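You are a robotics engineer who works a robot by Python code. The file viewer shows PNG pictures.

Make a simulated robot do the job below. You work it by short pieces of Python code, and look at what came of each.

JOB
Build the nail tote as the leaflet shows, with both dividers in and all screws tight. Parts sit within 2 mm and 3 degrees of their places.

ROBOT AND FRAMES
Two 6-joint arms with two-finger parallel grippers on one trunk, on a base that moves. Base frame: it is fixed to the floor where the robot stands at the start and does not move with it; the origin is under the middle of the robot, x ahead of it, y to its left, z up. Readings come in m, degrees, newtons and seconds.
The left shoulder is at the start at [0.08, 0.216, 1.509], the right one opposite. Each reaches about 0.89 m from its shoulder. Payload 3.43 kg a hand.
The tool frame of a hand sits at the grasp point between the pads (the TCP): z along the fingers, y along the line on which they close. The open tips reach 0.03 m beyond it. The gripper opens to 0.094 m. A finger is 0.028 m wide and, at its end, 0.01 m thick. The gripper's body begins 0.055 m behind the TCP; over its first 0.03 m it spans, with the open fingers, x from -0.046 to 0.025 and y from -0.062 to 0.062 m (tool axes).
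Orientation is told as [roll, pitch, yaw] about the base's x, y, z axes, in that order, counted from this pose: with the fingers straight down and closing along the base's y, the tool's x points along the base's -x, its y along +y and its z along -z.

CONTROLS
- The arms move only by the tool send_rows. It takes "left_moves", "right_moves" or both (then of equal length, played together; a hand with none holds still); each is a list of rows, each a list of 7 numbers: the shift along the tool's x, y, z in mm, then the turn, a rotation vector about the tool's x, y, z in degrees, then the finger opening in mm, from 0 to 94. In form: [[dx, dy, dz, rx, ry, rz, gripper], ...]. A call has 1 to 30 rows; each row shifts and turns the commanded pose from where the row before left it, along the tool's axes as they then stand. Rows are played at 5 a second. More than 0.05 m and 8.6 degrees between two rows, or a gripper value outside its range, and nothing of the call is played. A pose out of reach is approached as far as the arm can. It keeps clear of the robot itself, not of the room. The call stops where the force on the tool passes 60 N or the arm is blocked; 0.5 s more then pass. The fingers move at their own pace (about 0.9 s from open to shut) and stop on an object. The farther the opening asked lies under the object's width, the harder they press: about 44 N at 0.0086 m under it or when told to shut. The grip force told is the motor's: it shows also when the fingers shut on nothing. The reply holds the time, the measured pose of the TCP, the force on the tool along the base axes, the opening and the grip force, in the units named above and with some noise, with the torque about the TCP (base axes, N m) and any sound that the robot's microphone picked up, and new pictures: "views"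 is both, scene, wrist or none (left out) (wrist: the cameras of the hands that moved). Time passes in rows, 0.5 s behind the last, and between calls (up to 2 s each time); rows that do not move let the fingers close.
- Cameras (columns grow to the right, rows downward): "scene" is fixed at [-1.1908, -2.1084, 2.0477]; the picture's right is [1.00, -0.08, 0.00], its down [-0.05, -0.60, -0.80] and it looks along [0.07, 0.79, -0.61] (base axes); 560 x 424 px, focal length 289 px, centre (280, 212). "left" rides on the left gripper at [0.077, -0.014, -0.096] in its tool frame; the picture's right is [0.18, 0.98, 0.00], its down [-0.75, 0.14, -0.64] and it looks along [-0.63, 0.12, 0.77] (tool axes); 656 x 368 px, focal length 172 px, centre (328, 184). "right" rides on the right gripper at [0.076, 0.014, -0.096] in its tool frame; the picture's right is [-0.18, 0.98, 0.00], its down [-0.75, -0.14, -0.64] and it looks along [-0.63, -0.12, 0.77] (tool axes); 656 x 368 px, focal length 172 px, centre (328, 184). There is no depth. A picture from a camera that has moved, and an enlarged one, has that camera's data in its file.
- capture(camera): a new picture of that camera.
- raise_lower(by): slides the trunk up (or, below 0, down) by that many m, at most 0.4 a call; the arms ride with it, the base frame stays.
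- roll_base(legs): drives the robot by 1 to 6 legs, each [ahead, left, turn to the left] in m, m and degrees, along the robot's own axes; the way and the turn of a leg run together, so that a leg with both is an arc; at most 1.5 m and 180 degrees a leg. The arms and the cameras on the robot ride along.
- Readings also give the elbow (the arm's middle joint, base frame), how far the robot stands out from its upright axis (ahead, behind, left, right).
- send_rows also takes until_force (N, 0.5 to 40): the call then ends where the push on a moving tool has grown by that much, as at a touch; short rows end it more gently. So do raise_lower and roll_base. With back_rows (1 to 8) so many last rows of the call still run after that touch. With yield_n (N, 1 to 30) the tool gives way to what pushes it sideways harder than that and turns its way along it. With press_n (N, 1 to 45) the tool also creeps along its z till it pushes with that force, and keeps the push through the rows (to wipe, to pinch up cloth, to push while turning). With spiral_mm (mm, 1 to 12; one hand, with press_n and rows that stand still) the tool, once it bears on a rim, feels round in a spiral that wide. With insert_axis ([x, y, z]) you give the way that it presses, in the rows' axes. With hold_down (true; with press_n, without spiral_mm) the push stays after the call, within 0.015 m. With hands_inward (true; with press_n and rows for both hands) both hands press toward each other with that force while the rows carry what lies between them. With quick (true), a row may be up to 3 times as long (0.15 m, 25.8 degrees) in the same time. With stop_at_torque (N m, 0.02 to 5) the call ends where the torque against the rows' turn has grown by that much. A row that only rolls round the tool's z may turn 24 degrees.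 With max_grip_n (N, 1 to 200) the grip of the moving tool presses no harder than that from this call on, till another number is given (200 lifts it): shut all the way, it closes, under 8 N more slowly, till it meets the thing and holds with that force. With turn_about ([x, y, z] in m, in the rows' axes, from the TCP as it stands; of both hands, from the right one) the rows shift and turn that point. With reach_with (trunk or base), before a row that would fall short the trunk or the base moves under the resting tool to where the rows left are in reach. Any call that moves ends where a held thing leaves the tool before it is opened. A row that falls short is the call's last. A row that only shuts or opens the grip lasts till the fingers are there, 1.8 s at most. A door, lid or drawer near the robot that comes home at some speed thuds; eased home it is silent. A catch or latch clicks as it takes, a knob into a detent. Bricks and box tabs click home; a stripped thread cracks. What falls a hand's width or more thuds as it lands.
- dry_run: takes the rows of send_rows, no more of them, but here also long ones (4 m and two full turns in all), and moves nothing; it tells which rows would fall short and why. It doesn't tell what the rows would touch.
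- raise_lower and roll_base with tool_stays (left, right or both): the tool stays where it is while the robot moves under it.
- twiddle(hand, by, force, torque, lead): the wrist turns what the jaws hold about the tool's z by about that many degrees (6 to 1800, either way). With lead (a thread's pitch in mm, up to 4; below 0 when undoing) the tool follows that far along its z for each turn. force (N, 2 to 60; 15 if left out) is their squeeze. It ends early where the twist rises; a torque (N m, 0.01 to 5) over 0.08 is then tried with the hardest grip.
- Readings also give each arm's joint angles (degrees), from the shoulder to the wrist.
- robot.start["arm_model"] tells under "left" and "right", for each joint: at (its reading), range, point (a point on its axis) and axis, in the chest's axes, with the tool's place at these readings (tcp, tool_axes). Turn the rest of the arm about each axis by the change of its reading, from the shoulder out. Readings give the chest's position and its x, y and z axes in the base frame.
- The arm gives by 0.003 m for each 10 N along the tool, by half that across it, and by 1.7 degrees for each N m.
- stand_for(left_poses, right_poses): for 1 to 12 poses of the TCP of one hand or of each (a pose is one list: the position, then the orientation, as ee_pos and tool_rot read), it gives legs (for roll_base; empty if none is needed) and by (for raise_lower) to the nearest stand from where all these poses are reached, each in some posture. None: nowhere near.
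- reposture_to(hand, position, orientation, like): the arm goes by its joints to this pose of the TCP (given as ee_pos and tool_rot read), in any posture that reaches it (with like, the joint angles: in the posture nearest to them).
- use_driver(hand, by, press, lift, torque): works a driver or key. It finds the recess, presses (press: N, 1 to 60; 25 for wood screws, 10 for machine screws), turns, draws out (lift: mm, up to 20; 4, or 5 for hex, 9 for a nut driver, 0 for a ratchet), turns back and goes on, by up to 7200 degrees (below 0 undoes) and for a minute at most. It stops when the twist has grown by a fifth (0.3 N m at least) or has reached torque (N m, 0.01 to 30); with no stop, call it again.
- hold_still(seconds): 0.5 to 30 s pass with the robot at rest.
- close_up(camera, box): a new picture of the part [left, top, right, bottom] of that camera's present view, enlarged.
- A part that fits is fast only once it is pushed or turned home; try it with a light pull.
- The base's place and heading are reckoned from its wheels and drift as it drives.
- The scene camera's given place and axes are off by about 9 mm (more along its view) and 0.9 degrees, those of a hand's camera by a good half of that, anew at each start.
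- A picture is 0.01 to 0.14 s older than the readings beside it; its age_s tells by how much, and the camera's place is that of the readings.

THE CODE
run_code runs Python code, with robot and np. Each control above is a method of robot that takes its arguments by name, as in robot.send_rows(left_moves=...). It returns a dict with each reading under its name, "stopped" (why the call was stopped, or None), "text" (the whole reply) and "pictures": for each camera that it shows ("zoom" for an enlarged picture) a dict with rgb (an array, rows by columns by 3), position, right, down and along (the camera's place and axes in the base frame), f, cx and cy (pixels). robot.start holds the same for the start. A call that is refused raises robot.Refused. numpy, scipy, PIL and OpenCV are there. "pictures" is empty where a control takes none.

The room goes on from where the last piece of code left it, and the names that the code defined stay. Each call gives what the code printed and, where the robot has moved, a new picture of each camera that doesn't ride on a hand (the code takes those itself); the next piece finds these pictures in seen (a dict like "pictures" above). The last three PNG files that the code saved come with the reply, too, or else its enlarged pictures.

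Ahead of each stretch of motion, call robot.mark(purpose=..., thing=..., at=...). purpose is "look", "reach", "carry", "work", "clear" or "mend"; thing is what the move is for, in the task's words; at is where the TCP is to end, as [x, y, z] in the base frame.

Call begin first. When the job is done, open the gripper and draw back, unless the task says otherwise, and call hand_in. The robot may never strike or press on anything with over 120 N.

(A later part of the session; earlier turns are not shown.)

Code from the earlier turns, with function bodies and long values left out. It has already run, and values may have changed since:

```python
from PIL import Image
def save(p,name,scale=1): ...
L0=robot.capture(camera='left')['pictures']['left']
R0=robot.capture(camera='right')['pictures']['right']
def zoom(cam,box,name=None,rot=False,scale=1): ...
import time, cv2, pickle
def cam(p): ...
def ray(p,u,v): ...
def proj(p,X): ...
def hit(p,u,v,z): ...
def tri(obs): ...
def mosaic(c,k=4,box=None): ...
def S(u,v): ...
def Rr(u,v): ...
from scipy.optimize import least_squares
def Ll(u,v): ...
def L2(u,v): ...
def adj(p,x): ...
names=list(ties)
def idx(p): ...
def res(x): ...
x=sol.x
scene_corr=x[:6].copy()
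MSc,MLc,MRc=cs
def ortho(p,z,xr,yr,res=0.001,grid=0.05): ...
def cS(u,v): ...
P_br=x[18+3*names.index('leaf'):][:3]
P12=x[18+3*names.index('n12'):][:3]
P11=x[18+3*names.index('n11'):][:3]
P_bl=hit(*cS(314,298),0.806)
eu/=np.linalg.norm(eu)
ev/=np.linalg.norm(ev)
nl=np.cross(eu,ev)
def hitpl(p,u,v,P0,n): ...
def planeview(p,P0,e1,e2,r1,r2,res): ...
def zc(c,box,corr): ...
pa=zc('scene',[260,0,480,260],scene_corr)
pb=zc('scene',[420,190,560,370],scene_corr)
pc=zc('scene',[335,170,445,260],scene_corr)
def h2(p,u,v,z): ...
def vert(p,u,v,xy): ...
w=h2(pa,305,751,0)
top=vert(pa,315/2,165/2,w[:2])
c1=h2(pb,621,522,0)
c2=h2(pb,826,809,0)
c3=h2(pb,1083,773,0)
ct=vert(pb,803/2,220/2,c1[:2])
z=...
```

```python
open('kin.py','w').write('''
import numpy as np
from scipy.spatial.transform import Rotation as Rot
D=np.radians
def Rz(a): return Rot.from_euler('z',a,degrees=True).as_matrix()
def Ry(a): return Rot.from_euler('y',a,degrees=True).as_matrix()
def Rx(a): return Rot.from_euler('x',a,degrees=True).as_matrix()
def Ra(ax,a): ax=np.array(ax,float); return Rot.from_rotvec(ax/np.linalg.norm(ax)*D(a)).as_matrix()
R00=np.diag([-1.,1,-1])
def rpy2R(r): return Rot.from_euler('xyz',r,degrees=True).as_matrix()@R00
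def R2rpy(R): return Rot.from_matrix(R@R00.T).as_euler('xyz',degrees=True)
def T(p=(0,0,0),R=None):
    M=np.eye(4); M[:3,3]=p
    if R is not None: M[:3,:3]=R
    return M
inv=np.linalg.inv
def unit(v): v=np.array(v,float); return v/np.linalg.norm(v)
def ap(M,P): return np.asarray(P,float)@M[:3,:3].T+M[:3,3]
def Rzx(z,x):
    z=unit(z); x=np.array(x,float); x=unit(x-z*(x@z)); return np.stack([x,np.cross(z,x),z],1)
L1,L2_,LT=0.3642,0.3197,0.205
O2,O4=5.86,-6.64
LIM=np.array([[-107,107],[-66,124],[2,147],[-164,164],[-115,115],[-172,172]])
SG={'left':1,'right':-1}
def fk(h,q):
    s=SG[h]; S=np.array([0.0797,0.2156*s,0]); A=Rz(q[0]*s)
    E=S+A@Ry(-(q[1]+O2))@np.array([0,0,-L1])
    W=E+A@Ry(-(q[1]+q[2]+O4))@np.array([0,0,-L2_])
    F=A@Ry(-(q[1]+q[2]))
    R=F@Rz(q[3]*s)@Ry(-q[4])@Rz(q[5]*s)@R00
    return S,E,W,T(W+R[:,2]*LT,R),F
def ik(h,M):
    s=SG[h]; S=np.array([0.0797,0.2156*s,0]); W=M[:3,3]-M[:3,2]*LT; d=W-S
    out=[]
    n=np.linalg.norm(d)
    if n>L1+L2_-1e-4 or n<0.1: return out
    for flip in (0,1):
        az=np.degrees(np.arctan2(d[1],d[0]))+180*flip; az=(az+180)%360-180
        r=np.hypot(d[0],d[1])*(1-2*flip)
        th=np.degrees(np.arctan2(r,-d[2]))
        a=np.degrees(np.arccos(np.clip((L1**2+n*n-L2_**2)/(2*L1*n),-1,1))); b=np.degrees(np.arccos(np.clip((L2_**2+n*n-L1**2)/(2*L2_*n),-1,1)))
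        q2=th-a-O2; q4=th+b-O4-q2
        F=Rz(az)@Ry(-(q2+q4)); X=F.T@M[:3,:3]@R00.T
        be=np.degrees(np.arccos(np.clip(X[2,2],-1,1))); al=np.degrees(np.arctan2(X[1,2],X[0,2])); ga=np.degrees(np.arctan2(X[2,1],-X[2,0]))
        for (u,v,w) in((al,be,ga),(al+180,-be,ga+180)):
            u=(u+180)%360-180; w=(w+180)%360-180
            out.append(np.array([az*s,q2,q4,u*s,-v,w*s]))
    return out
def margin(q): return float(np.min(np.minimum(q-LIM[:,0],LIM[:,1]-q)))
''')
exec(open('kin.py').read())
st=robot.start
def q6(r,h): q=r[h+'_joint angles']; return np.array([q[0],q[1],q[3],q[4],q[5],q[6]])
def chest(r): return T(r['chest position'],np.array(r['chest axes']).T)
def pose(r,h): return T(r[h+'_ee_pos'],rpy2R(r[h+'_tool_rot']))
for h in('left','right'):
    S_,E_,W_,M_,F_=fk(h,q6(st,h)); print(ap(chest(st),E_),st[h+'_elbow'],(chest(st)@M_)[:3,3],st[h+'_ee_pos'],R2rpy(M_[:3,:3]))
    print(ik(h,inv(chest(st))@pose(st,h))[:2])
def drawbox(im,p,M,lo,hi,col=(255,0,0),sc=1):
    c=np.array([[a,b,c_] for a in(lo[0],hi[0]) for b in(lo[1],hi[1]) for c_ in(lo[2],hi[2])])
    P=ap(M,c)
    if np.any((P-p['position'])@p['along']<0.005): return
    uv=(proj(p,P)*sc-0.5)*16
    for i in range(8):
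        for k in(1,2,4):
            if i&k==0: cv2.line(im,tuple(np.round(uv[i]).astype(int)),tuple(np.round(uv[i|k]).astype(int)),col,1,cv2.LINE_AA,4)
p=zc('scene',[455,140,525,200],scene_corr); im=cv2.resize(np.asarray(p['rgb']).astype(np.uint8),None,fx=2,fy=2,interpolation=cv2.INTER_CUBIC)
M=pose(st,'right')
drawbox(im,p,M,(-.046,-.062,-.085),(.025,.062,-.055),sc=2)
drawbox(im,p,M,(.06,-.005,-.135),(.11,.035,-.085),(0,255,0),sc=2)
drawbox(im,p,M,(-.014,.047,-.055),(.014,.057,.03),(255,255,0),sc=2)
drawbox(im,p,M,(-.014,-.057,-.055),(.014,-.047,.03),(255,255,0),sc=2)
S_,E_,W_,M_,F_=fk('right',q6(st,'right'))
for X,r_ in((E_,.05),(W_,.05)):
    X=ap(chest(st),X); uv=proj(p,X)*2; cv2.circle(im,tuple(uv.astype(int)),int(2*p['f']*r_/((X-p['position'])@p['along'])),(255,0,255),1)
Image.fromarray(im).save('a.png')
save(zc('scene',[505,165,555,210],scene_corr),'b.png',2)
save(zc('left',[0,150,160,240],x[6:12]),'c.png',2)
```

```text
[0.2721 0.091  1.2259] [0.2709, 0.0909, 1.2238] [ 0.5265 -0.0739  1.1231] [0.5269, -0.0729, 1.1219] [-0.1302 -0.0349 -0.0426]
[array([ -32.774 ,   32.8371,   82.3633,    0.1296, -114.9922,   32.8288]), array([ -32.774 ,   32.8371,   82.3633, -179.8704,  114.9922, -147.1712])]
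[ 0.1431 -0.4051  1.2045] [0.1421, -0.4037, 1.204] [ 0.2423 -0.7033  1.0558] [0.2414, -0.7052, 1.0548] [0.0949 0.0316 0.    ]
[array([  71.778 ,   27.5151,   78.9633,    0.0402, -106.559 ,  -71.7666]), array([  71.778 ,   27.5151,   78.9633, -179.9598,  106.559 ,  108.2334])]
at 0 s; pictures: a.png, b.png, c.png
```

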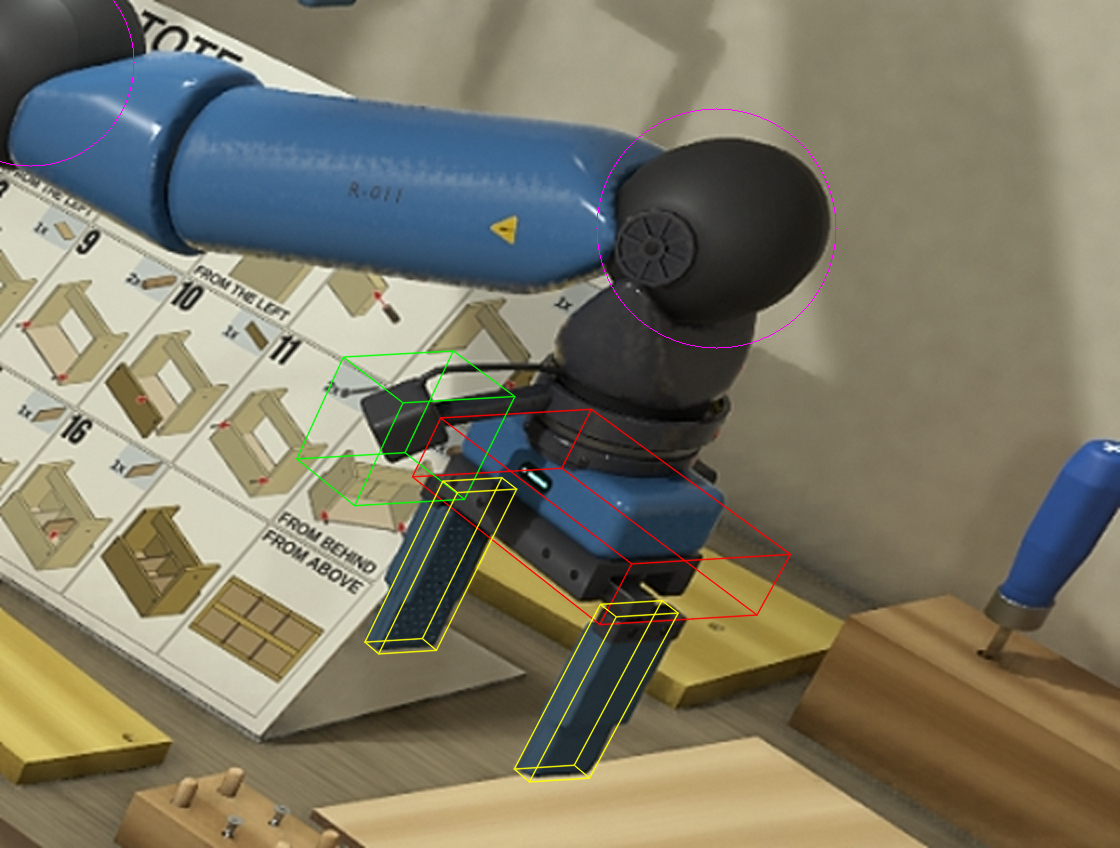

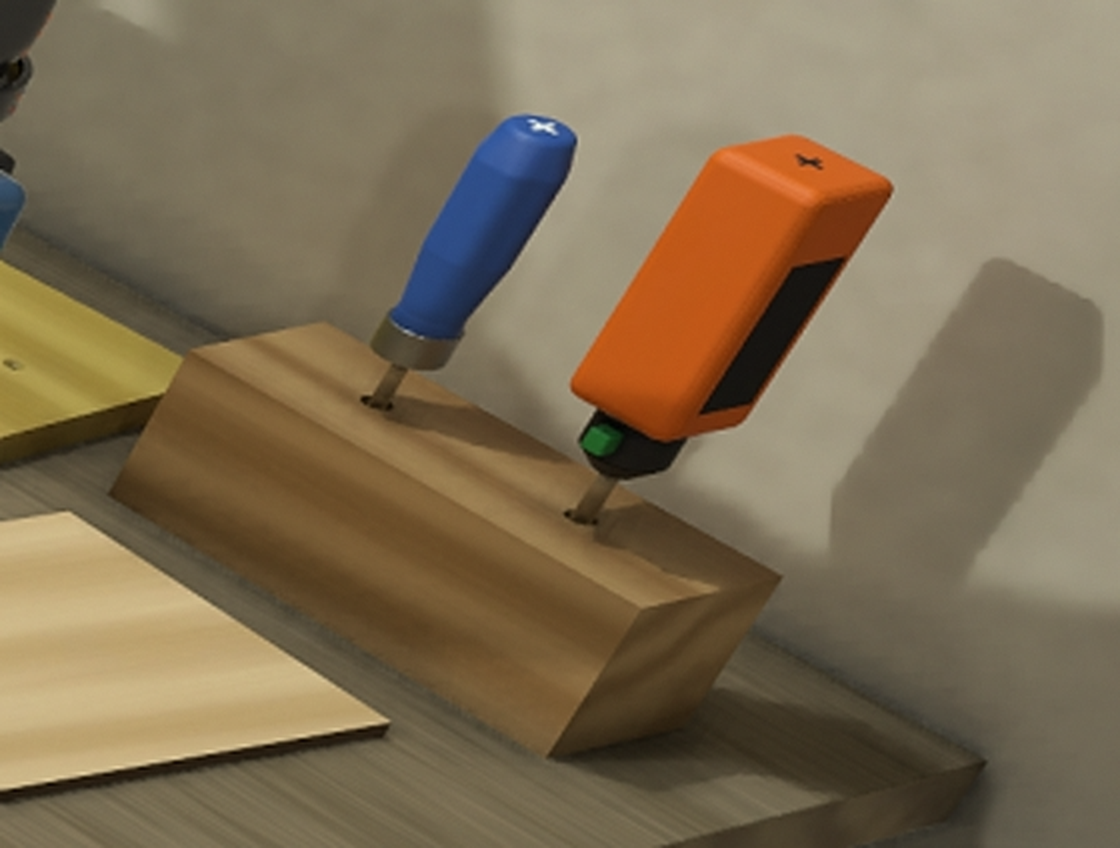

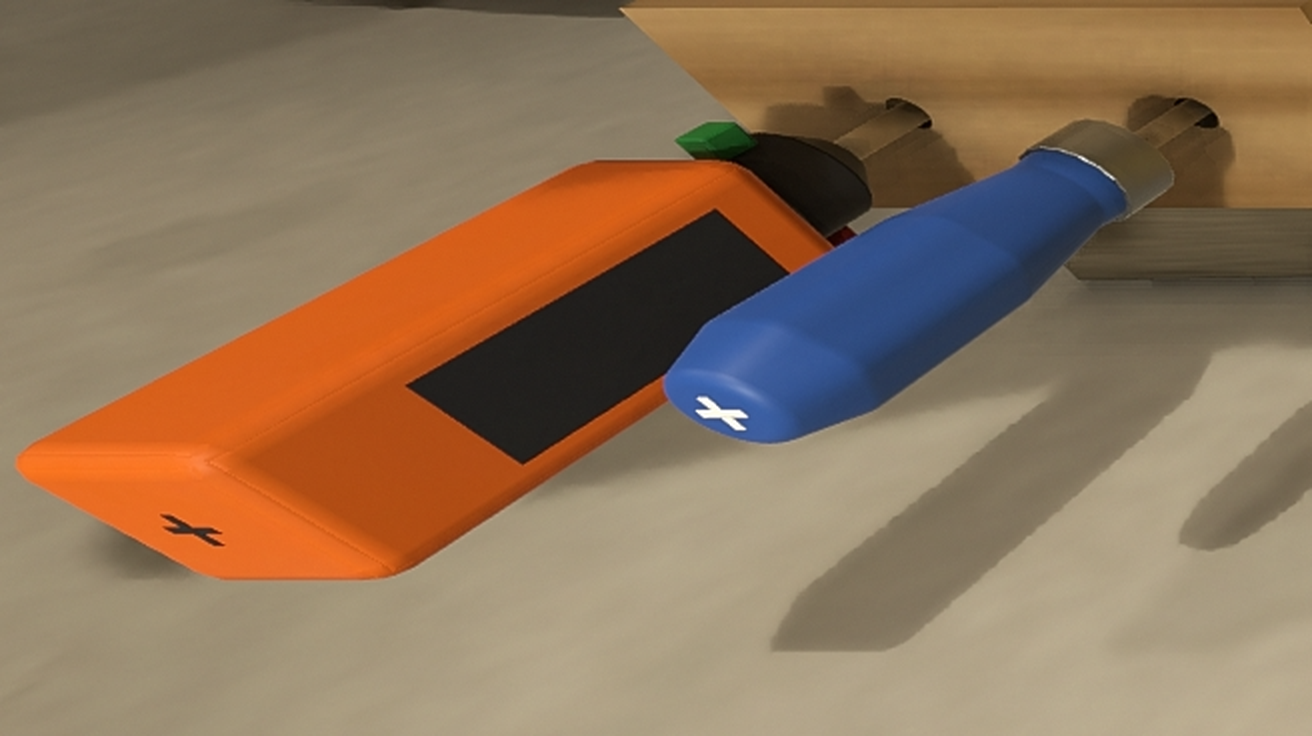

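```python
for i in range(3):
    r=robot.capture(camera='left'); print({k:v for k,v in r.items() if k not in('pictures',)}); print({k:v for k,v in r['pictures']['left'].items() if k!='rgb'})
def camT(p): 
    R=np.stack([p['right'],p['down'],p['along']],1); U,_,V=np.linalg.svd(R); return T(p['position'],U@V)
print(inv(pose(st,'left'))@camT(L0)); print(inv(pose(st,'right'))@camT(R0))
print(robot.start['pictures'].keys())
import inspect
print([m for m in dir(robot) if not m.startswith('_')])
```

```text
{'stopped': None, 'text': 'taken', 'taken': ''}
{'position': array([ 0.4482, -0.0879,  1.218 ]), 'right': array([-0.1845,  0.9828, -0.0029]), 'down': array([0.7534, 0.1434, 0.6418]), 'along': array([ 0.6312,  0.1162, -0.7669]), 'f': 171.6, 'cx': 328.0, 'cy': 184.0, 'age_s': 0.024}
{'stopped': None, 'text': 'taken', 'taken': ''}
{'position': array([ 0.4482, -0.0879,  1.218 ]), 'right': array([-0.1845,  0.9828, -0.0029]), 'down': array([0.7534, 0.1434, 0.6418]), 'along': array([ 0.6312,  0.1162, -0.7669]), 'f': 171.6, 'cx': 328.0, 'cy': 184.0, 'age_s': 0.024}
{'stopped': None, 'text': 'taken', 'taken': ''}
{'position': array([ 0.4482, -0.0879,  1.218 ]), 'right': array([-0.1845,  0.9828, -0.0029]), 'down': array([0.7534, 0.1434, 0.6418]), 'along': array([ 0.6312,  0.1162, -0.7669]), 'f': 171.6, 'cx': 328.0, 'cy': 184.0, 'age_s': 0.024}
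[[ 0.1845 -0.7545 -0.6298  0.0785]
 [ 0.9828  0.1411  0.1189 -0.0153]
 [-0.0008 -0.641   0.7676 -0.0962]
 [ 0.      0.      0.      1.    ]]
[[-0.1847 -0.7534 -0.6311  0.0762]
 [ 0.9828 -0.1403 -0.1202  0.0168]
 [ 0.002  -0.6425  0.7663 -0.0968]
 [ 0.      0.      0.      1.    ]]
dict_keys(['scene', 'right', 'left'])
['Refused', 'start']
at 0 s; pictures: none, as the robot has not moved
```

```python
open('lib.py','w').write('''
from scipy.spatial.transform import Slerp
from scipy.ndimage import map_coordinates, gaussian_filter1d
def orth(R): U,_,V=np.linalg.svd(R); return U@V
CN={'left':T((0.0768,-0.0144,-0.096),orth(np.array([[0.1847,0.9828,0],[-0.7534,0.1416,-0.6421],[-0.6311,0.1186,0.7666]]).T)),
    'right':T((0.0763,0.0143,-0.096),orth(np.array([[-0.1847,0.9828,0],[-0.7534,-0.1416,-0.6421],[-0.6311,-0.1186,0.7666]]).T))}
def X6(x): return T(x[:3],Rot.from_rotvec(x[3:6]).as_matrix())
def x6(M): return np.r_[M[:3,3],Rot.from_matrix(M[:3,:3]).as_rotvec()]
def mm(M): v=x6(M); return np.round(np.r_[v[:3]*1000,np.degrees(v[3:])],2)
def setcam(p,M):
    p['position']=M[:3,3]; p['right']=M[:3,0]; p['down']=M[:3,1]; p['along']=M[:3,2]; return p
def recam(p):
    if p['cam']=='scene': return setcam(p,WO0@camT(adj(p['raw'],scene_corr)))
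    return setcam(p,p['WO']@camT(p['raw'])@DC[p['cam']])
def wrap(p,c):
    q=dict(p); q['rgb']=np.asarray(p['rgb']).astype(np.uint8); q['raw']={k:np.array(p[k],float) for k in('position','right','down','along')}; q['cam']=c; q['WO']=G['WO'].copy()
    if c!='scene': q['toolO']=camT(q['raw'])@inv(CN[c])
    return recam(q)
def snap(c): return wrap(robot.capture(camera=c)['pictures'][c],c)
def zbox(c,box): return wrap(robot.close_up(camera=c,box=[int(round(b)) for b in box])['pictures']['zoom'],c)
def zat(c,X,k=6,base=None):
    b=base or snap(c); H,W=b['rgb'].shape[:2]; u,v=proj(b,X) if len(X)==3 else X
    w,h=W/k,H/k; l=np.clip(u-w/2,0,W-w); t=np.clip(v-h/2,0,H-h)
    return zbox(c,[l,t,l+w,t+h])
def mos(c,k=4,box=None,pts=None):
    b=snap(c); H,W=b['rgb'].shape[:2]; w,h=W//k,H//k
    if pts is not None:
        uv=proj(b,np.array(pts)); box=[uv[:,0].min()-8,uv[:,1].min()-8,uv[:,0].max()+8,uv[:,1].max()+8]
    out=cv2.resize(b['rgb'],(W*k,H*k),interpolation=cv2.INTER_CUBIC); ref=out.astype(np.float32)
    for j in range(k):
        for i in range(k):
            bx=[i*w,j*h,(i+1)*w,(j+1)*h]
            if box is not None and (bx[2]<=box[0] or bx[0]>=box[2] or bx[3]<=box[1] or bx[1]>=box[3]): continue
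            z=np.asarray(robot.close_up(camera=c,box=bx)['pictures']['zoom']['rgb']).astype(np.float32)
            g=ref[j*H:(j+1)*H,i*W:(i+1)*W].mean((0,1))/z.mean((0,1))
            out[j*H:(j+1)*H,i*W:(i+1)*W]=np.clip(z*g,0,255)
    b['rgb']=out; b['f']*=k; b['cx']*=k; b['cy']*=k
    return b
def tool(h): return G['WO']@snap(h)['toolO']
def corners(M,hs): return ap(M,np.array([[a,b,c] for a in(-1,1) for b in(-1,1) for c in(-1,1)])*hs)
def line(im,p,A,B,col,sc=1,off=(0,0)):
    A=np.array(A,float);B=np.array(B,float); za,zb=[(X-p['position'])@p['along'] for X in(A,B)]
    if za<0.02 and zb<0.02: return
    if za<0.02: A=A+(B-A)*(0.02-za)/(zb-za)
    if zb<0.02: B=B+(A-B)*(0.02-zb)/(za-zb)
    uv=((proj(p,np.array([A,B]))-off)*sc-0.5)*16
    cv2.line(im,tuple(int(v) for v in uv[0]),tuple(int(v) for v in uv[1]),col,1,cv2.LINE_AA,4)
def box_edges(M,hs,C=None):
    hs=np.array(hs); c=None if C is None else ap(inv(M),C); out=[]
    for k in range(3):
        i,j=[a for a in range(3) if a!=k]
        for si in(-1,1):
            for sj in(-1,1):
                if c is not None and not(c[i]*si>hs[i] or c[j]*sj>hs[j]): continue
                a=np.zeros(3);a[i]=si*hs[i];a[j]=sj*hs[j];b=a.copy();a[k]=-hs[k];b[k]=hs[k]; out.append((a,b))
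    return out
def show(p,name,objs=(),pts=(),crop=None,sc=None,rot=False,marks=None,gain=1):
    H,W=p['rgb'].shape[:2]
    if crop is None: crop=(0,0,W,H)
    crop=[int(max(0,crop[0])),int(max(0,crop[1])),int(min(W,crop[2])),int(min(H,crop[3]))]
    if sc is None: sc=min(1400/(crop[2]-crop[0]),900/(crop[3]-crop[1]),2)
    im=cv2.resize(p['rgb'][crop[1]:crop[3],crop[0]:crop[2]],None,fx=sc,fy=sc,interpolation=cv2.INTER_CUBIC if sc>=1 else cv2.INTER_AREA)
    if gain!=1: im=np.clip(im.astype(float)*gain,0,255).astype(np.uint8)
    off=np.array(crop[:2])
    for o in objs:
        M,hs=OB[o] if isinstance(o,str) else o
        for a,b in box_edges(M,hs,p['position']): line(im,p,ap(M,a),ap(M,b),(0,255,255),sc,off)
    for X in pts:
        u,v=(proj(p,X)-off)*sc-0.5; cv2.drawMarker(im,(int(round(u)),int(round(v))),(255,0,0),cv2.MARKER_CROSS,11,1)
    if marks is not None:
        for u,v in (np.array(marks).reshape(-1,2)-off)*sc-0.5: cv2.circle(im,(int(round(u)),int(round(v))),1,(255,0,255),-1)
    I=Image.fromarray(im); (I.rotate(180) if rot else I).save(name)
    return crop,sc
def around(p,P,m=40):
    uv=proj(p,np.array(P)); return (uv[:,0].min()-m,uv[:,1].min()-m,uv[:,0].max()+m,uv[:,1].max()+m)
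def occluded(C,P,boxes):
    occ=np.zeros(len(P),bool)
    for M,hs in boxes:
        Mi=inv(M); c=ap(Mi,C); d=ap(Mi,P)-c; d[np.abs(d)<1e-9]=1e-9
        t1=(-np.array(hs)-c)/d; t2=(np.array(hs)-c)/d
        tn=np.minimum(t1,t2).max(1); tf=np.maximum(t1,t2).min(1)
        occ|=(tn<tf)&(tn<0.985)&(tf>0)
    return occ
def handboxes(M,op,pad=0.):
    o=op/2
    B=[((-.028,-.062,-.115),(.028,.062,-.055)),((-.014,o,0.0),(.014,o+.010,.03)),((-.014,-o-.010,0.0),(.014,-o,.03)),((-.016,o,-.055),(.016,o+.016,0.005)),((-.016,-o-.016,-.055),(.016,-o,0.005))]
    return [(M@T((np.array(a)+b)/2),(np.array(b)-a)/2+pad) for a,b in B]
def find_edge(p,A,B,n,rng,occ=(),thr=4):
    s=np.linspace(0.06,0.94,n)[:,None]; P=A+(B-A)*s
    ok=(P-p['position'])@p['along']>0.02
    if len(occ): ok&=~occluded(p['position'],P,occ)
    uv=proj(p,P); t=proj(p,P+(B-A)*0.01)-uv; t/=np.linalg.norm(t,axis=1)[:,None]+1e-12; nr=np.stack([-t[:,1],t[:,0]],1)
    H,W=p['rgb'].shape[:2]; ok&=(uv[:,0]>rng+4)&(uv[:,0]<W-rng-4)&(uv[:,1]>rng+4)&(uv[:,1]<H-rng-4)
    if not ok.any(): return np.zeros((0,2))
    uv,t,nr=uv[ok],t[ok],nr[ok]; r=np.arange(-rng-2,rng+2.01,0.5)
    S=uv[:,None,None]+r[None,:,None,None]*nr[:,None,None]+np.arange(-3,4)[None,None,:,None]*t[:,None,None]
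    I=cv2.remap(p['rgb'],(S[...,0]-0.5).reshape(len(uv),-1).astype(np.float32),(S[...,1]-0.5).reshape(len(uv),-1).astype(np.float32),cv2.INTER_LINEAR).reshape(len(uv),len(r),7,3).astype(float).mean(2)
    g=np.linalg.norm(gaussian_filter1d(I,1.6,axis=1,order=1),axis=2)*2; out=[]
    for i in range(len(uv)):
        gi=g[i]; pk=np.where((gi[1:-1]>gi[:-2])&(gi[1:-1]>=gi[2:])&(gi[1:-1]>thr))[0]+1; pk=pk[np.abs(r[pk])<=rng]
        if len(pk)==0: continue
        k=pk[np.argmax(gi[pk]*np.exp(-0.5*(r[pk]/(0.6*rng))**2))]
        out.append(uv[i]+nr[i]*(r[k]+0.25*(gi[k-1]-gi[k+1])/(gi[k-1]-2*gi[k]+gi[k+1])))
    return np.array(out).reshape(-1,2)
def edge_res(p,A,B,uv):
    Rm=np.stack([p['right'],p['down'],p['along']]); n=Rm@np.cross(A-p['position'],B-p['position']); n/=np.hypot(n[0],n[1])
    return (uv[:,0]-p['cx'])*n[0]+(uv[:,1]-p['cy'])*n[1]+p['f']*n[2]
def fit(model,x0,sig,rngs=(14,7,4,3),n=24,verbose=True,extra=None):
    # model(x) -> list of (view, A, B, occluders)
    x0=np.array(x0,float); x=x0.copy(); sig=np.array(sig,float)
    for rng in rngs:
        E=model(x); obs=[find_edge(p,A,B,max(4,int(n*min(1,np.linalg.norm(B-A)/0.1))),rng,oc) for p,A,B,oc in E]
        def f(y):
            xx=x0+y*sig; r=[edge_res(p,A,B,o) for (p,A,B,oc),o in zip(model(xx),obs) if len(o)]
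            return np.concatenate(r+[y*0.5]+([extra(xx)] if extra else []))
        s=least_squares(f,(x-x0)/sig,loss='cauchy',f_scale=max(0.6,rng/5),diff_step=None,x_scale=1.0,max_nfev=30); x=x0+s.x*sig
    E=model(x); r=np.concatenate([edge_res(p,A,B,o) for (p,A,B,oc),o in zip(E,obs) if len(o)])
    sd=np.sqrt(np.diag(np.linalg.pinv(s.jac.T@s.jac)))*sig
    if verbose: print('fit n',len(r),'median px %.2f'%np.median(np.abs(r)),'inliers %.2f'%np.mean(np.abs(r)<1.2))
    G['marks']={}
    for (p,A,B,oc),o in zip(E,obs): G['marks'].setdefault(id(p),[]).extend(list(o))
    return x,sd
''')
G={}
ang=12.55; WO0=inv(T((0.3114,-0.7674,0),Rz(ang))); G['WO']=WO0.copy()
DC={'left':np.eye(4),'right':np.eye(4)}
exec(open('lib.py').read())
ZB=0.798
OB={}
def setob(n,u,v,yaw,size,z0=None): OB[n]=(T((u,v,(ZB if z0 is None else z0)+size[2]/2),Rz(yaw)),np.array(size)/2)
setob('endA',0.487,0.378,1.5,(0.14,0.21,0.015))
setob('endB',0.511,1.09,0.3,(0.14,0.21,0.015))
setob('side1',0.091,0.483,-6,(0.09,0.3,0.015))
setob('side2',0.436,0.782,-0.3,(0.09,0.3,0.015))
setob('handle',0.551,0.663,9.5,(0.05,0.27,0.018))
setob('bottom',0.283,0.17,-5.7,(0.279,0.149,0.006))
setob('div1',0.334,1.083,22.5,(0.062,0.149,0.006))
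setob('div2',0.308,0.876,0,(0.062,0.149,0.006))
setob('rack',0.068,0.185,0,(0.06,0.18,0.03))
setob('holder',0.495,0.15,0,(0.07,0.18,0.072))
setob('bench1',0.3085,0.3785,0,(0.617,0.757,0.03),ZB-0.03)
setob('bench2',0.429,0.987,0,(0.376,0.46,0.03),ZB-0.03)
VL=[mos('left',box=(0,0,656,220))]; VR=[mos('right',box=(280,0,656,260))]
show(VL[0],'a.png',OB,crop=(1100,0,2624,800)); show(VR[0],'b.png',OB,crop=(1100,0,2624,900)); show(VL[0],'c.png',OB,crop=(100,300,1600,900))
```

```text
at 0 s; pictures: a.png, b.png, c.png
```

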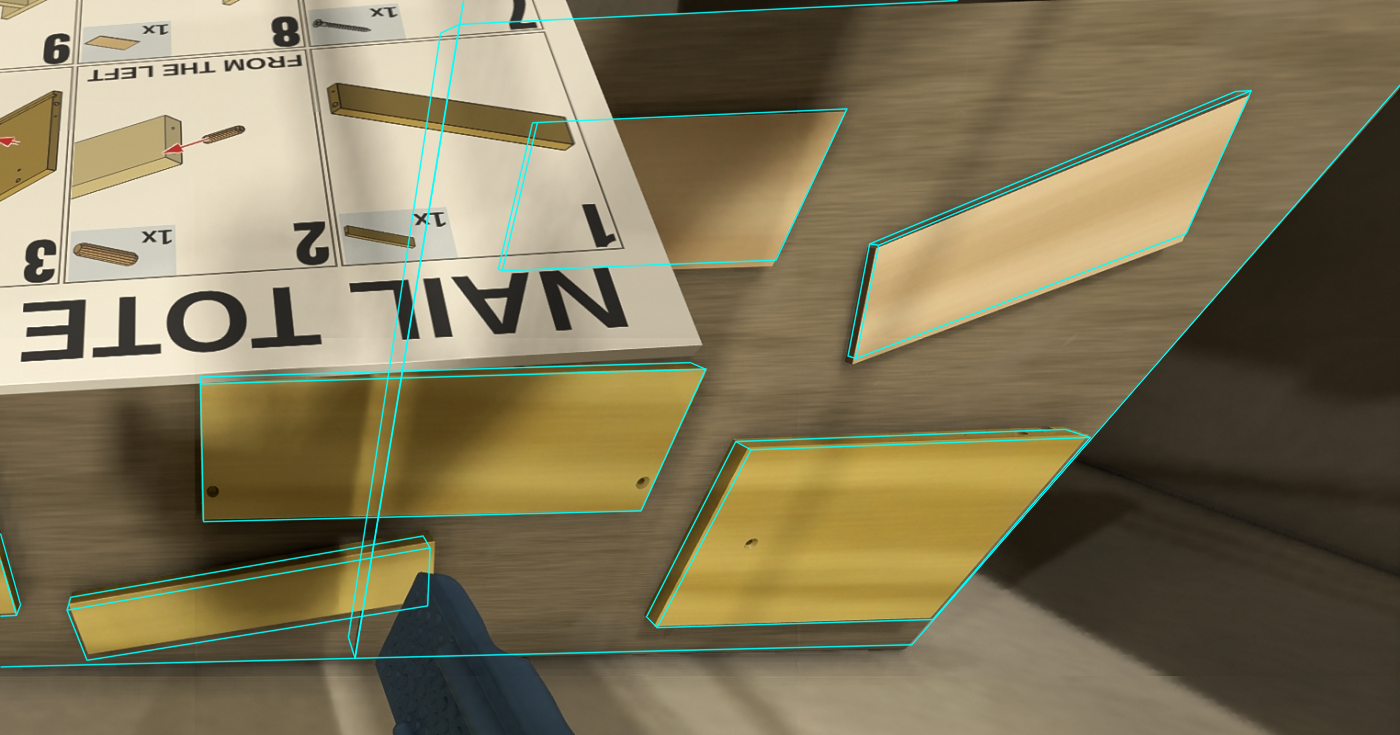

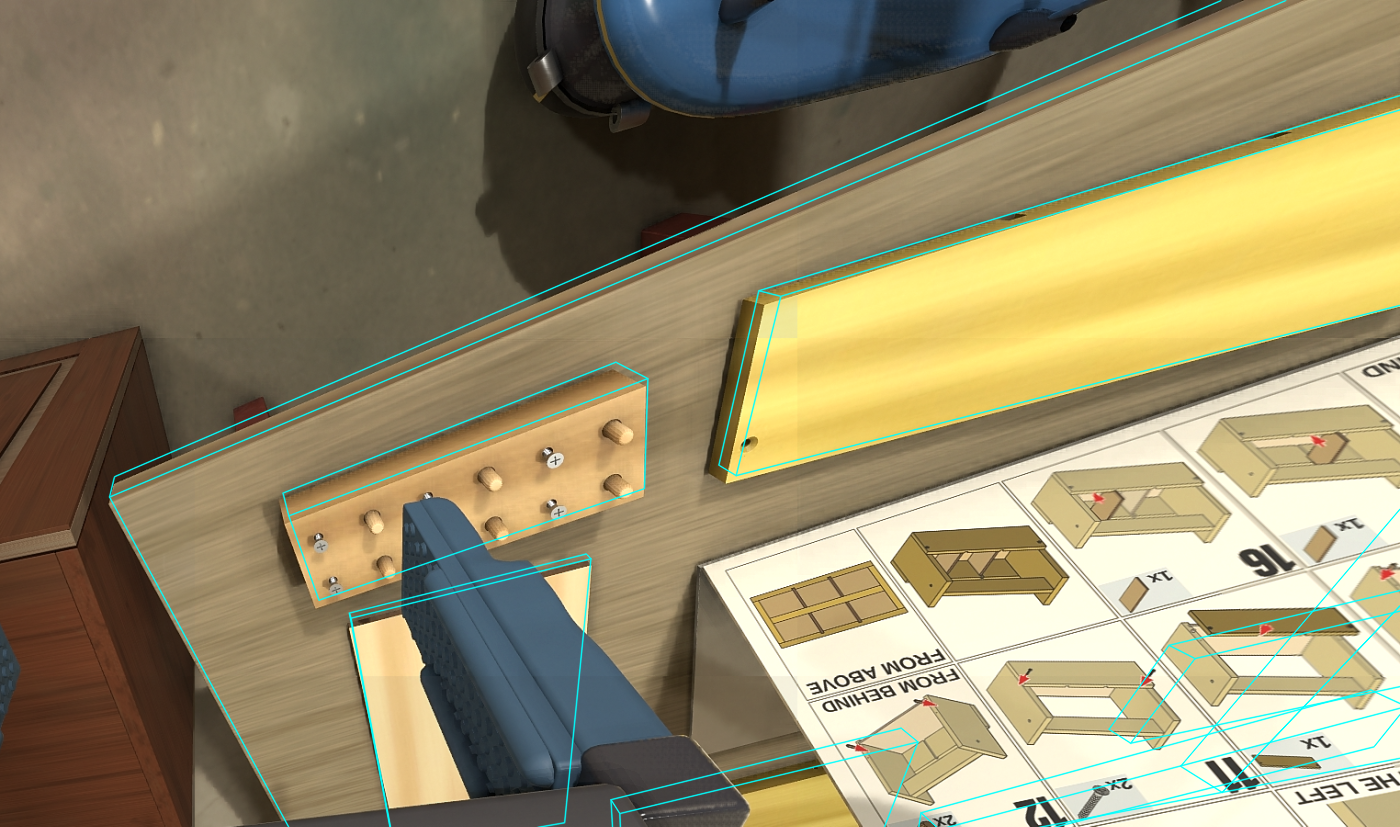

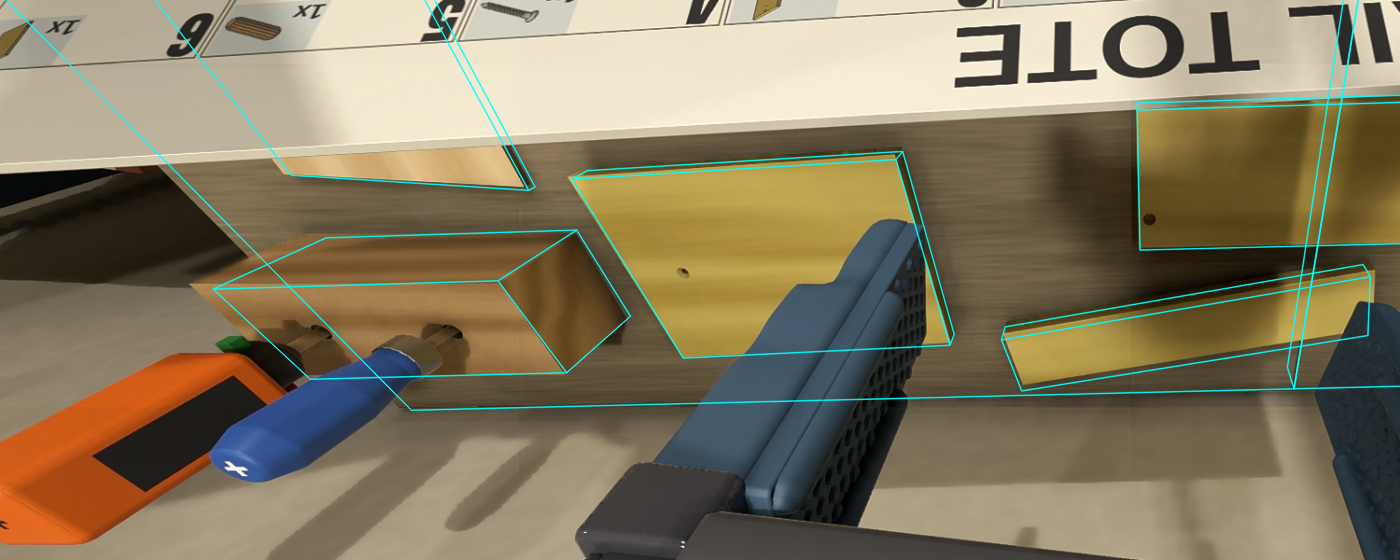

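```python
open('plan.py','w').write('''
def boxlh(lo,hi): lo=np.array(lo,float);hi=np.array(hi,float); return (T((lo+hi)/2),(hi-lo)/2)
ENV={'wall':boxlh((0.632,-2,0),(1,3,2.5)),'b1':boxlh((0,0,0.70),(0.617,0.757,ZB)),'b2':boxlh((0.241,0.757,0.70),(0.617,1.217,ZB)),
 'leaf':(T((0.247,0.526,0.935),Rz(1.7)@Ry(30)),np.array((0.003,0.21,0.158))),'holder':boxlh((0.458,0.04,ZB),(0.532,0.241,0.872)),
 'blue':boxlh((0.475,0.169,0.87),(0.508,0.203,1.0)),'drv':boxlh((0.47,0.08,0.87),(0.515,0.125,1.03)),'rack':boxlh((0.038,0.093,ZB),(0.102,0.275,0.85)),
 'cab':(T((0.25,-0.32,0.358),Rz(-10.8)),np.array((0.21,0.25,0.358))),'ward':(T((-0.493,1.44,0.85),Rz(3.3)),np.array((0.455,0.225,0.85)))}
def grid(lo,hi,s=0.012):
    g=[np.linspace(a,b,max(2,int((b-a)/s)+1)) for a,b in zip(lo,hi)]
    return np.array(np.meshgrid(*g)).reshape(3,-1).T
_body=grid((-.046,-.062,-.085),(.025,.062,-.055),0.02)
def robpts(h,q,op,C):
    S,E,W,M,F=fk(h,q); out={}
    out['upper']=(ap(C,np.linspace(S,E,12)),0.058); out['fore']=(ap(C,np.linspace(E,W,14)-F[:,0]*np.linspace(0.03,0,14)[:,None]),0.043); out['wrist']=(ap(C,[W]),0.05)
    out.update(handpts(h,C@M,op)); return out
def handpts(h,M,op):
    o=op/2; cy=-0.016*SG[h]
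    f=np.vstack([grid((-.014,o,0.005),(.014,o+.01,.03)),grid((-.015,o,-.055),(.015,o+.016,.005))])
    return {'neck':(ap(M,np.linspace((0,0,-.19),(0,0,-.12),4)),0.044),'body':(ap(M,_body),0.),'cam':(ap(M,[(0.087,cy,-0.108),(0.06,cy,-0.12)]),0.021),'fing':(ap(M,np.vstack([f,f*[1,-1,1]])),0.)}
def sdist(P,box):
    M,hs=box; d=np.abs((P-M[:3,3])@M[:3,:3])-hs
    return np.linalg.norm(np.maximum(d,0),axis=1)+np.minimum(d.max(1),0)
def clear(pts,env,skip=()):
    best=(9,None)
    for n,(P,r) in pts.items():
        for e,b in env.items():
            if (n,e) in skip or e in skip: continue
            d=sdist(P,b).min()-r
            if d<best[0]: best=(round(float(d),4),(n,e))
    return best
def pair(a,b):
    best=(9,None)
    for n,(P,r) in a.items():
        for m,(Q,s) in b.items():
            d=np.sqrt(((P[:,None]-Q[None])**2).sum(-1).min())-r-s
            if d<best[0]: best=(round(float(d),4),(n,m))
    return best
def stand(u,v,hd,z=1.509): return T((u,v,z),Rz(hd))
def iksel(h,M,C,qp=None):
    s=[q for q in ik(h,inv(C)@M) if abs(q[0])<125]
    if not s: return None
    if qp is None: return max(s,key=margin)
    s=[qp+(q-qp+180)%360-180 for q in s]
    return min(s,key=lambda q:np.abs(q-qp).sum())
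def ext(h,M,C): return np.linalg.norm((inv(C)@M@T((0,0,-LT)))[:3,3]-[0.0797,0.2156*SG[h],0])
def TP(p,z,x): return T(p,Rzx(z,x))
def dirv(yaw,pitch=0): return np.array([np.cos(D(yaw))*np.cos(D(pitch)),np.sin(D(yaw))*np.cos(D(pitch)),np.sin(D(pitch))])
DN=np.array([0,0,-1.]);UP=-DN
def shift(M,d): N=M.copy(); N[:3,3]+=d; return N
def densify(M0,wps,op0,vl=0.04,va=8.0,blend=True,n=None):
    # wps: list of M or (M,opening); smooth path, eased ends
    Ms=[M0];ops=[op0]
    for w in wps:
        if isinstance(w,tuple): Ms.append(w[0]);ops.append(w[1])
        else: Ms.append(w);ops.append(ops[-1])
    c=[0]
    for a,b in zip(Ms,Ms[1:]):
        v=x6(inv(a)@b); roll=np.hypot(v[3],v[4])<0.002 and np.linalg.norm(v[:3])<0.001
        c.append(c[-1]+max(np.linalg.norm(v[:3])/vl,np.degrees(np.linalg.norm(v[3:]))/va,1e-3))
    c=np.array(c); P=np.array([M[:3,3] for M in Ms]); sl=Slerp(c,Rot.from_matrix([M[:3,:3] for M in Ms]))
    tot=c[-1]; N=n or int(np.ceil(tot+(1.0 if tot>1.5 else 0)))
    w=np.ones(N)
    if N>=3: w[0]=w[-1]=0.5
    s=np.cumsum(w)/w.sum()*tot; s[-1]=tot; s=np.clip(s,0,tot)
    pos=lambda t:np.array([np.interp(t,c,P[:,i]) for i in range(3)])
    out=[]
    for t in s:
        e=min(0.6,t,tot-t) if blend else 0
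        out.append((T((pos(t-e)+pos(t)+pos(t+e))/3,sl(t).as_matrix()),float(np.interp(t,c,ops))))
    return out
def simulate(h,path,C,qp,skip=(),held=None,env=None,verbose=True):
    env=env or ENV; worst=(9,None); mg=999; mj=0; qs=[]; ex=0
    for i,(M,op) in enumerate(path):
        q=iksel(h,M,C,qp); ex=max(ex,ext(h,M,C))
        if q is None:
            if verbose: print(h,'row',i,'out of reach',round(ext(h,M,C),3))
            return None
        if qp is not None: mj=max(mj,np.abs(q-qp).max())
        qp=q; qs.append(q)
        if margin(q)<mg: mg=margin(q); qm=(i,np.round(q))
        pts=robpts(h,q,op/1000,C)
        if held is not None: pts['held']=(ap(M,held),0.)
        c=clear(pts,env,skip)
        if c[0]<worst[0]: worst=(c[0],c[1],i)
    if verbose: print(h,len(path),'rows; margin %.1f'%mg,qm,'max step %.0f'%mj,'ext %.3f'%ex,'clear',worst,'end q',np.round(qp))
    return dict(q=qp,qs=qs,margin=mg,clear=worst,step=mj,ext=ex)
def torows(M0,path):
    rows=[]
    for M,op in path:
        rows.append([float(a) for a in np.r_[x6(inv(M0)@M)*[1000,1000,1000,180/np.pi,180/np.pi,180/np.pi],op]]); M0=M
    return rows
def Cnow(): return G['WO']@chest(G['r'])
def qnow(h): return q6(G['r'],h)
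''')
exec(open('plan.py').read())
G['r']=st
print(mm(Cnow()),mm(tool('left')),mm(tool('right')))
Mr=inv(G['WO'])@tool('right')
for zt,d in [(1.30,0.65),(1.30,0.665),(1.30,0.678),(1.325,0.66),(1.325,0.67),(1.325,0.68)]:
    Mt=TP((0.08+d*np.cos(.3),-0.216-d*np.sin(.3),zt),DN,(-1,0,0))
    r=robot.dry_run(right_moves=torows(Mr,[(Mt,94)])); print(zt,d,np.round(ik('right',inv(chest(st))@Mt)[0],1),r['text'])
```

```text
[-136.73  816.11 1509.5     0.01    0.01  -12.55] [ 359.22  630.61 1121.97  -19.69 -178.91    0.27] [ -54.21   78.12 1055.61   19.67  178.92   -0.03]
1.3 0.65 [  17.2   66.8   49.    -0.  -115.7  -17.2] right hand would fall short: row 1 (row 1: joint 5 at its end (1 is at the shoulder); short by 0.488 m and 0.0 degrees; another posture of the arm reaches the last pose; with reach_with the robot looks for a place from which the rows are in reach)
1.3 0.665 [  17.2   71.    39.8   -0.  -110.8  -17.2] right hand would fall short: row 1 (row 1: joint 5 at its end (1 is at the shoulder); short by 0.491 m and 0.0 degrees; another posture of the arm reaches the last pose; with reach_with the robot looks for a place from which the rows are in reach)
1.3 0.678 [  17.2   76.5   28.    -0.  -104.5  -17.2] right hand would fall short: row 1 (row 1: joint 5 at its end (1 is at the shoulder); short by 0.498 m and 0.0 degrees; another posture of the arm reaches the last pose; with reach_with the robot looks for a place from which the rows are in reach)
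1.325 0.66 [  17.2   71.7   42.9   -0.  -114.7  -17.2] right hand would fall short: row 1 (row 1: joint 5 at its end (1 is at the shoulder); short by 0.51 m and 0.0 degrees; another posture of the arm reaches the last pose; with reach_with the robot looks for a place from which the rows are in reach)
1.325 0.67 [  17.2   75.1   35.7   -0.  -110.8  -17.2] right hand would fall short: row 1 (row 1: joint 5 at its end (1 is at the shoulder); short by 0.514 m and 0.0 degrees; another posture of the arm reaches the last pose; with reach_with the robot looks for a place from which the rows are in reach)
1.325 0.68 [  17.2   80.1   24.8   -0.  -104.9  -17.2] right hand would fall short: row 1 (row 1: joint 5 at its end (1 is at the shoulder); short by 0.518 m and 0.0 degrees; another posture of the arm reaches the last pose; with reach_with the robot looks for a place from which the rows are in reach)
at 0 s; pictures: scene
```

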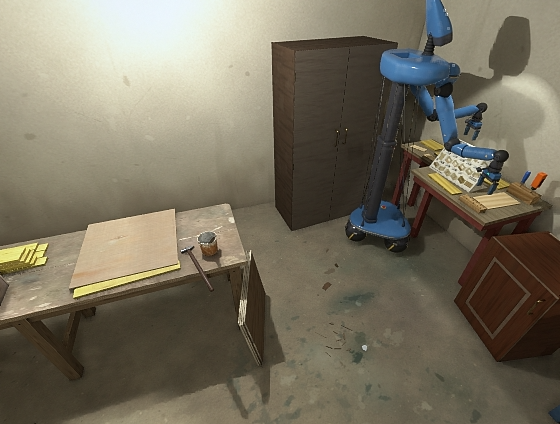

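```python
def P_(d,zt,a=1.2): return (TP((0.08+d*np.cos(a),-0.216-d*np.sin(a),zt),DN,(-1,0,0)),94)
for zt,d in [(1.30,0.65),(1.30,0.665),(1.30,0.678),(1.325,0.66),(1.325,0.67),(1.325,0.68),(1.35,0.675),(1.37,0.678)]:
    r=robot.dry_run(right_moves=torows(Mr,[P_(0.62,1.1),P_(0.655,1.2),P_(d,zt)])); print(zt,d,r['text'][:200])
print(r.keys())
```

```text
1.3 0.65 every row is in reach
1.3 0.665 every row is in reach
1.3 0.678 every row is in reach
1.325 0.66 every row is in reach
1.325 0.67 every row is in reach
1.325 0.68 every row is in reach
1.35 0.675 every row is in reach
1.37 0.678 every row is in reach
dict_keys(['stopped', 'text', 'every row is in reach', 'pictures'])
at 0 s; pictures: scene
```

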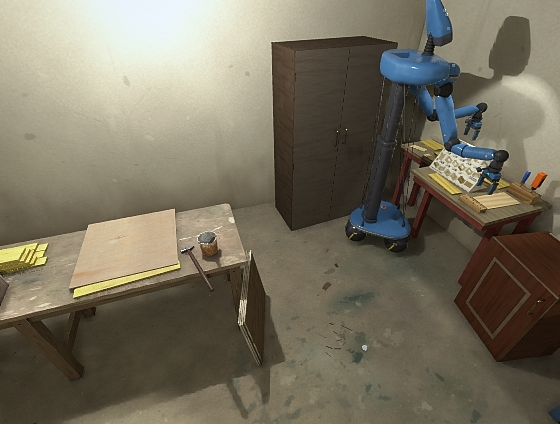

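```python
C0=Cnow(); ML=tool('left'); MR=tool('right')
def Cz(z,C=None): C=(C0 if C is None else C).copy(); C[2,3]=z; return C
def HZ(p,yaw,side,pitch=0): return TP(p,dirv(yaw,pitch),dirv(yaw+90*side))
heldB=lambda Mg,Mb:ap(inv(Mg)@Mb,grid((-.07,-.105,-.0075),(.07,.105,.0075),0.03))
for zt in (1.25,1.22,1.19):
  for xd in ((0,-1,0),(0,1,0)):
   for side in (1,-1):
    print('---',zt,xd,side)
    tl=12
    Mp=TP((0.511,0.962,0.833),dirv(0,-90),xd)
    dz=1.509-zt
    p1=densify(ML,[shift(Mp,(0,-0.005,dz+0.05))],94)
    s=simulate('left',p1,C0,qnow('left'))
    C=Cz(zt)
    s=simulate('left',densify(shift(Mp,(0,-.005,.05)),[Mp,shift(Mp,(0,0.08,0))],94),C,s['q'],skip=[('fing','b2')])
    Mg=HZ((0.464,1.256,0.8055),-66,side)
    p2=densify(shift(Mp,(0,0.08,0)),[shift(Mp,(0,0.07,0.04)),(HZ((0.44,1.28,0.90),-66,side,-25),60),Mg@T((0,0,-0.06)),Mg],94)
    s=simulate('left',p2,C,s['q'])
```

```text
--- 1.25 (0, -1, 0) 1
left 14 rows; margin -5.7 (8, array([  -7.,   29.,   92.,    0., -121.,   74.])) max step 5 ext 0.556 clear (0.0276, ('fing', 'leaf'), 0) end q [   7.   33.   86.    0. -119.   96.]
left 5 rows; margin -1.5 (0, array([   7.,   32.,   84.,    0., -116.,   96.])) max step 4 ext 0.565 clear (0.058, ('fing', 'wall'), 0) end q [  16.   30.   81.    0. -111.   86.]
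left row 19 out of reach 0.719
--- 1.25 (0, -1, 0) -1
left 14 rows; margin -5.7 (8, array([  -7.,   29.,   92.,    0., -121.,   74.])) max step 5 ext 0.556 clear (0.0276, ('fing', 'leaf'), 0) end q [   7.   33.   86.    0. -119.   96.]
left 5 rows; margin -1.5 (0, array([   7.,   32.,   84.,    0., -116.,   96.])) max step 4 ext 0.565 clear (0.058, ('fing', 'wall'), 0) end q [  16.   30.   81.    0. -111.   86.]
left row 14 out of reach 0.717
--- 1.25 (0, 1, 0) 1
left 11 rows; margin -5.7 (6, array([  -7.,   29.,   92.,    0., -121.,  -43.])) max step 12 ext 0.555 clear (0.0251, ('fing', 'leaf'), 0) end q [   7.   33.   86.    0. -119.  -84.]
left 5 rows; margin -1.5 (0, array([   7.,   32.,   84.,    0., -116.,  -84.])) max step 4 ext 0.565 clear (0.058, ('fing', 'wall'), 0) end q [  16.   30.   81.    0. -111.  -94.]
left row 14 out of reach 0.717
--- 1.25 (0, 1, 0) -1
left 11 rows; margin -5.7 (6, array([  -7.,   29.,   92.,    0., -121.,  -43.])) max step 12 ext 0.555 clear (0.0251, ('fing', 'leaf'), 0) end q [   7.   33.   86.    0. -119.  -84.]
left 5 rows; margin -1.5 (0, array([   7.,   32.,   84.,    0., -116.,  -84.])) max step 4 ext 0.565 clear (0.058, ('fing', 'wall'), 0) end q [  16.   30.   81.    0. -111.  -94.]
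left row 19 out of reach 0.719
--- 1.22 (0, -1, 0) 1
left 14 rows; margin -8.8 (10, array([  -1.,   32.,   92.,    0., -124.,   83.])) max step 5 ext 0.555 clear (0.0286, ('fing', 'leaf'), 0) end q [   7.   35.   88.    0. -123.   96.]
left 5 rows; margin -5.8 (0, array([   7.,   34.,   87.,    0., -121.,   96.])) max step 4 ext 0.555 clear (0.058, ('fing', 'wall'), 0) end q [  16.   32.   84.    0. -116.   86.]
left row 19 out of reach 0.703
--- 1.22 (0, -1, 0) -1
left 14 rows; margin -8.8 (10, array([  -1.,   32.,   92.,    0., -124.,   83.])) max step 5 ext 0.555 clear (0.0286, ('fing', 'leaf'), 0) end q [   7.   35.   88.    0. -123.   96.]
left 5 rows; margin -5.8 (0, array([   7.,   34.,   87.,    0., -121.,   96.])) max step 4 ext 0.555 clear (0.058, ('fing', 'wall'), 0) end q [  16.   32.   84.    0. -116.   86.]
left row 14 out of reach 0.701
--- 1.22 (0, 1, 0) 1
left 11 rows; margin -8.8 (7, array([  -3.,   31.,   93.,    0., -124.,  -55.])) max step 12 ext 0.554 clear (0.0264, ('fing', 'leaf'), 0) end q [   7.   35.   88.    0. -123.  -84.]
left 5 rows; margin -5.8 (0, array([   7.,   34.,   87.,    0., -121.,  -84.])) max step 4 ext 0.555 clear (0.058, ('fing', 'wall'), 0) end q [  16.   32.   84.    0. -116.  -94.]
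left row 14 out of reach 0.701
--- 1.22 (0, 1, 0) -1
left 11 rows; margin -8.8 (7, array([  -3.,   31.,   93.,    0., -124.,  -55.])) max step 12 ext 0.554 clear (0.0264, ('fing', 'leaf'), 0) end q [   7.   35.   88.    0. -123.  -84.]
left 5 rows; margin -5.8 (0, array([   7.,   34.,   87.,    0., -121.,  -84.])) max step 4 ext 0.555 clear (0.058, ('fing', 'wall'), 0) end q [  16.   32.   84.    0. -116.  -94.]
left row 19 out of reach 0.703
--- 1.19 (0, -1, 0) 1
left 14 rows; margin -12.4 (11, array([   2.,   35.,   92.,    0., -127.,   88.])) max step 5 ext 0.555 clear (0.0295, ('fing', 'leaf'), 0) end q [   7.   38.   90.    0. -127.   96.]
left 5 rows; margin -10.0 (0, array([   7.,   36.,   89.,    0., -125.,   96.])) max step 4 ext 0.546 clear (0.0419, ('fore', 'b2'), 2) end q [  16.   34.   87.    0. -120.   86.]
left row 19 out of reach 0.688
--- 1.19 (0, -1, 0) -1
left 14 rows; margin -12.4 (11, array([   2.,   35.,   92.,    0., -127.,   88.])) max step 5 ext 0.555 clear (0.0295, ('fing', 'leaf'), 0) end q [   7.   38.   90.    0. -127.   96.]
left 5 rows; margin -10.0 (0, array([   7.,   36.,   89.,    0., -125.,   96.])) max step 4 ext 0.546 clear (0.0419, ('fore', 'b2'), 2) end q [  16.   34.   87.    0. -120.   86.]
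left row 14 out of reach 0.686
--- 1.19 (0, 1, 0) 1
left 11 rows; margin -12.4 (8, array([   1.,   34.,   93.,    0., -127.,  -67.])) max step 12 ext 0.554 clear (0.0277, ('fing', 'leaf'), 0) end q [   7.   38.   90.    0. -127.  -84.]
left 5 rows; margin -10.0 (0, array([   7.,   36.,   89.,    0., -125.,  -84.])) max step 4 ext 0.546 clear (0.0419, ('fore', 'b2'), 2) end q [  16.   34.   87.    0. -120.  -94.]
left row 14 out of reach 0.686
--- 1.19 (0, 1, 0) -1
left 11 rows; margin -12.4 (8, array([   1.,   34.,   93.,    0., -127.,  -67.])) max step 12 ext 0.554 clear (0.0277, ('fing', 'leaf'), 0) end q [   7.   38.   90.    0. -127.  -84.]
left 5 rows; margin -10.0 (0, array([   7.,   36.,   89.,    0., -125.,  -84.])) max step 4 ext 0.546 clear (0.0419, ('fore', 'b2'), 2) end q [  16.   34.   87.    0. -120.  -94.]
left row 19 out of reach 0.688
at 0 s; pictures: none, as the robot has not moved
```

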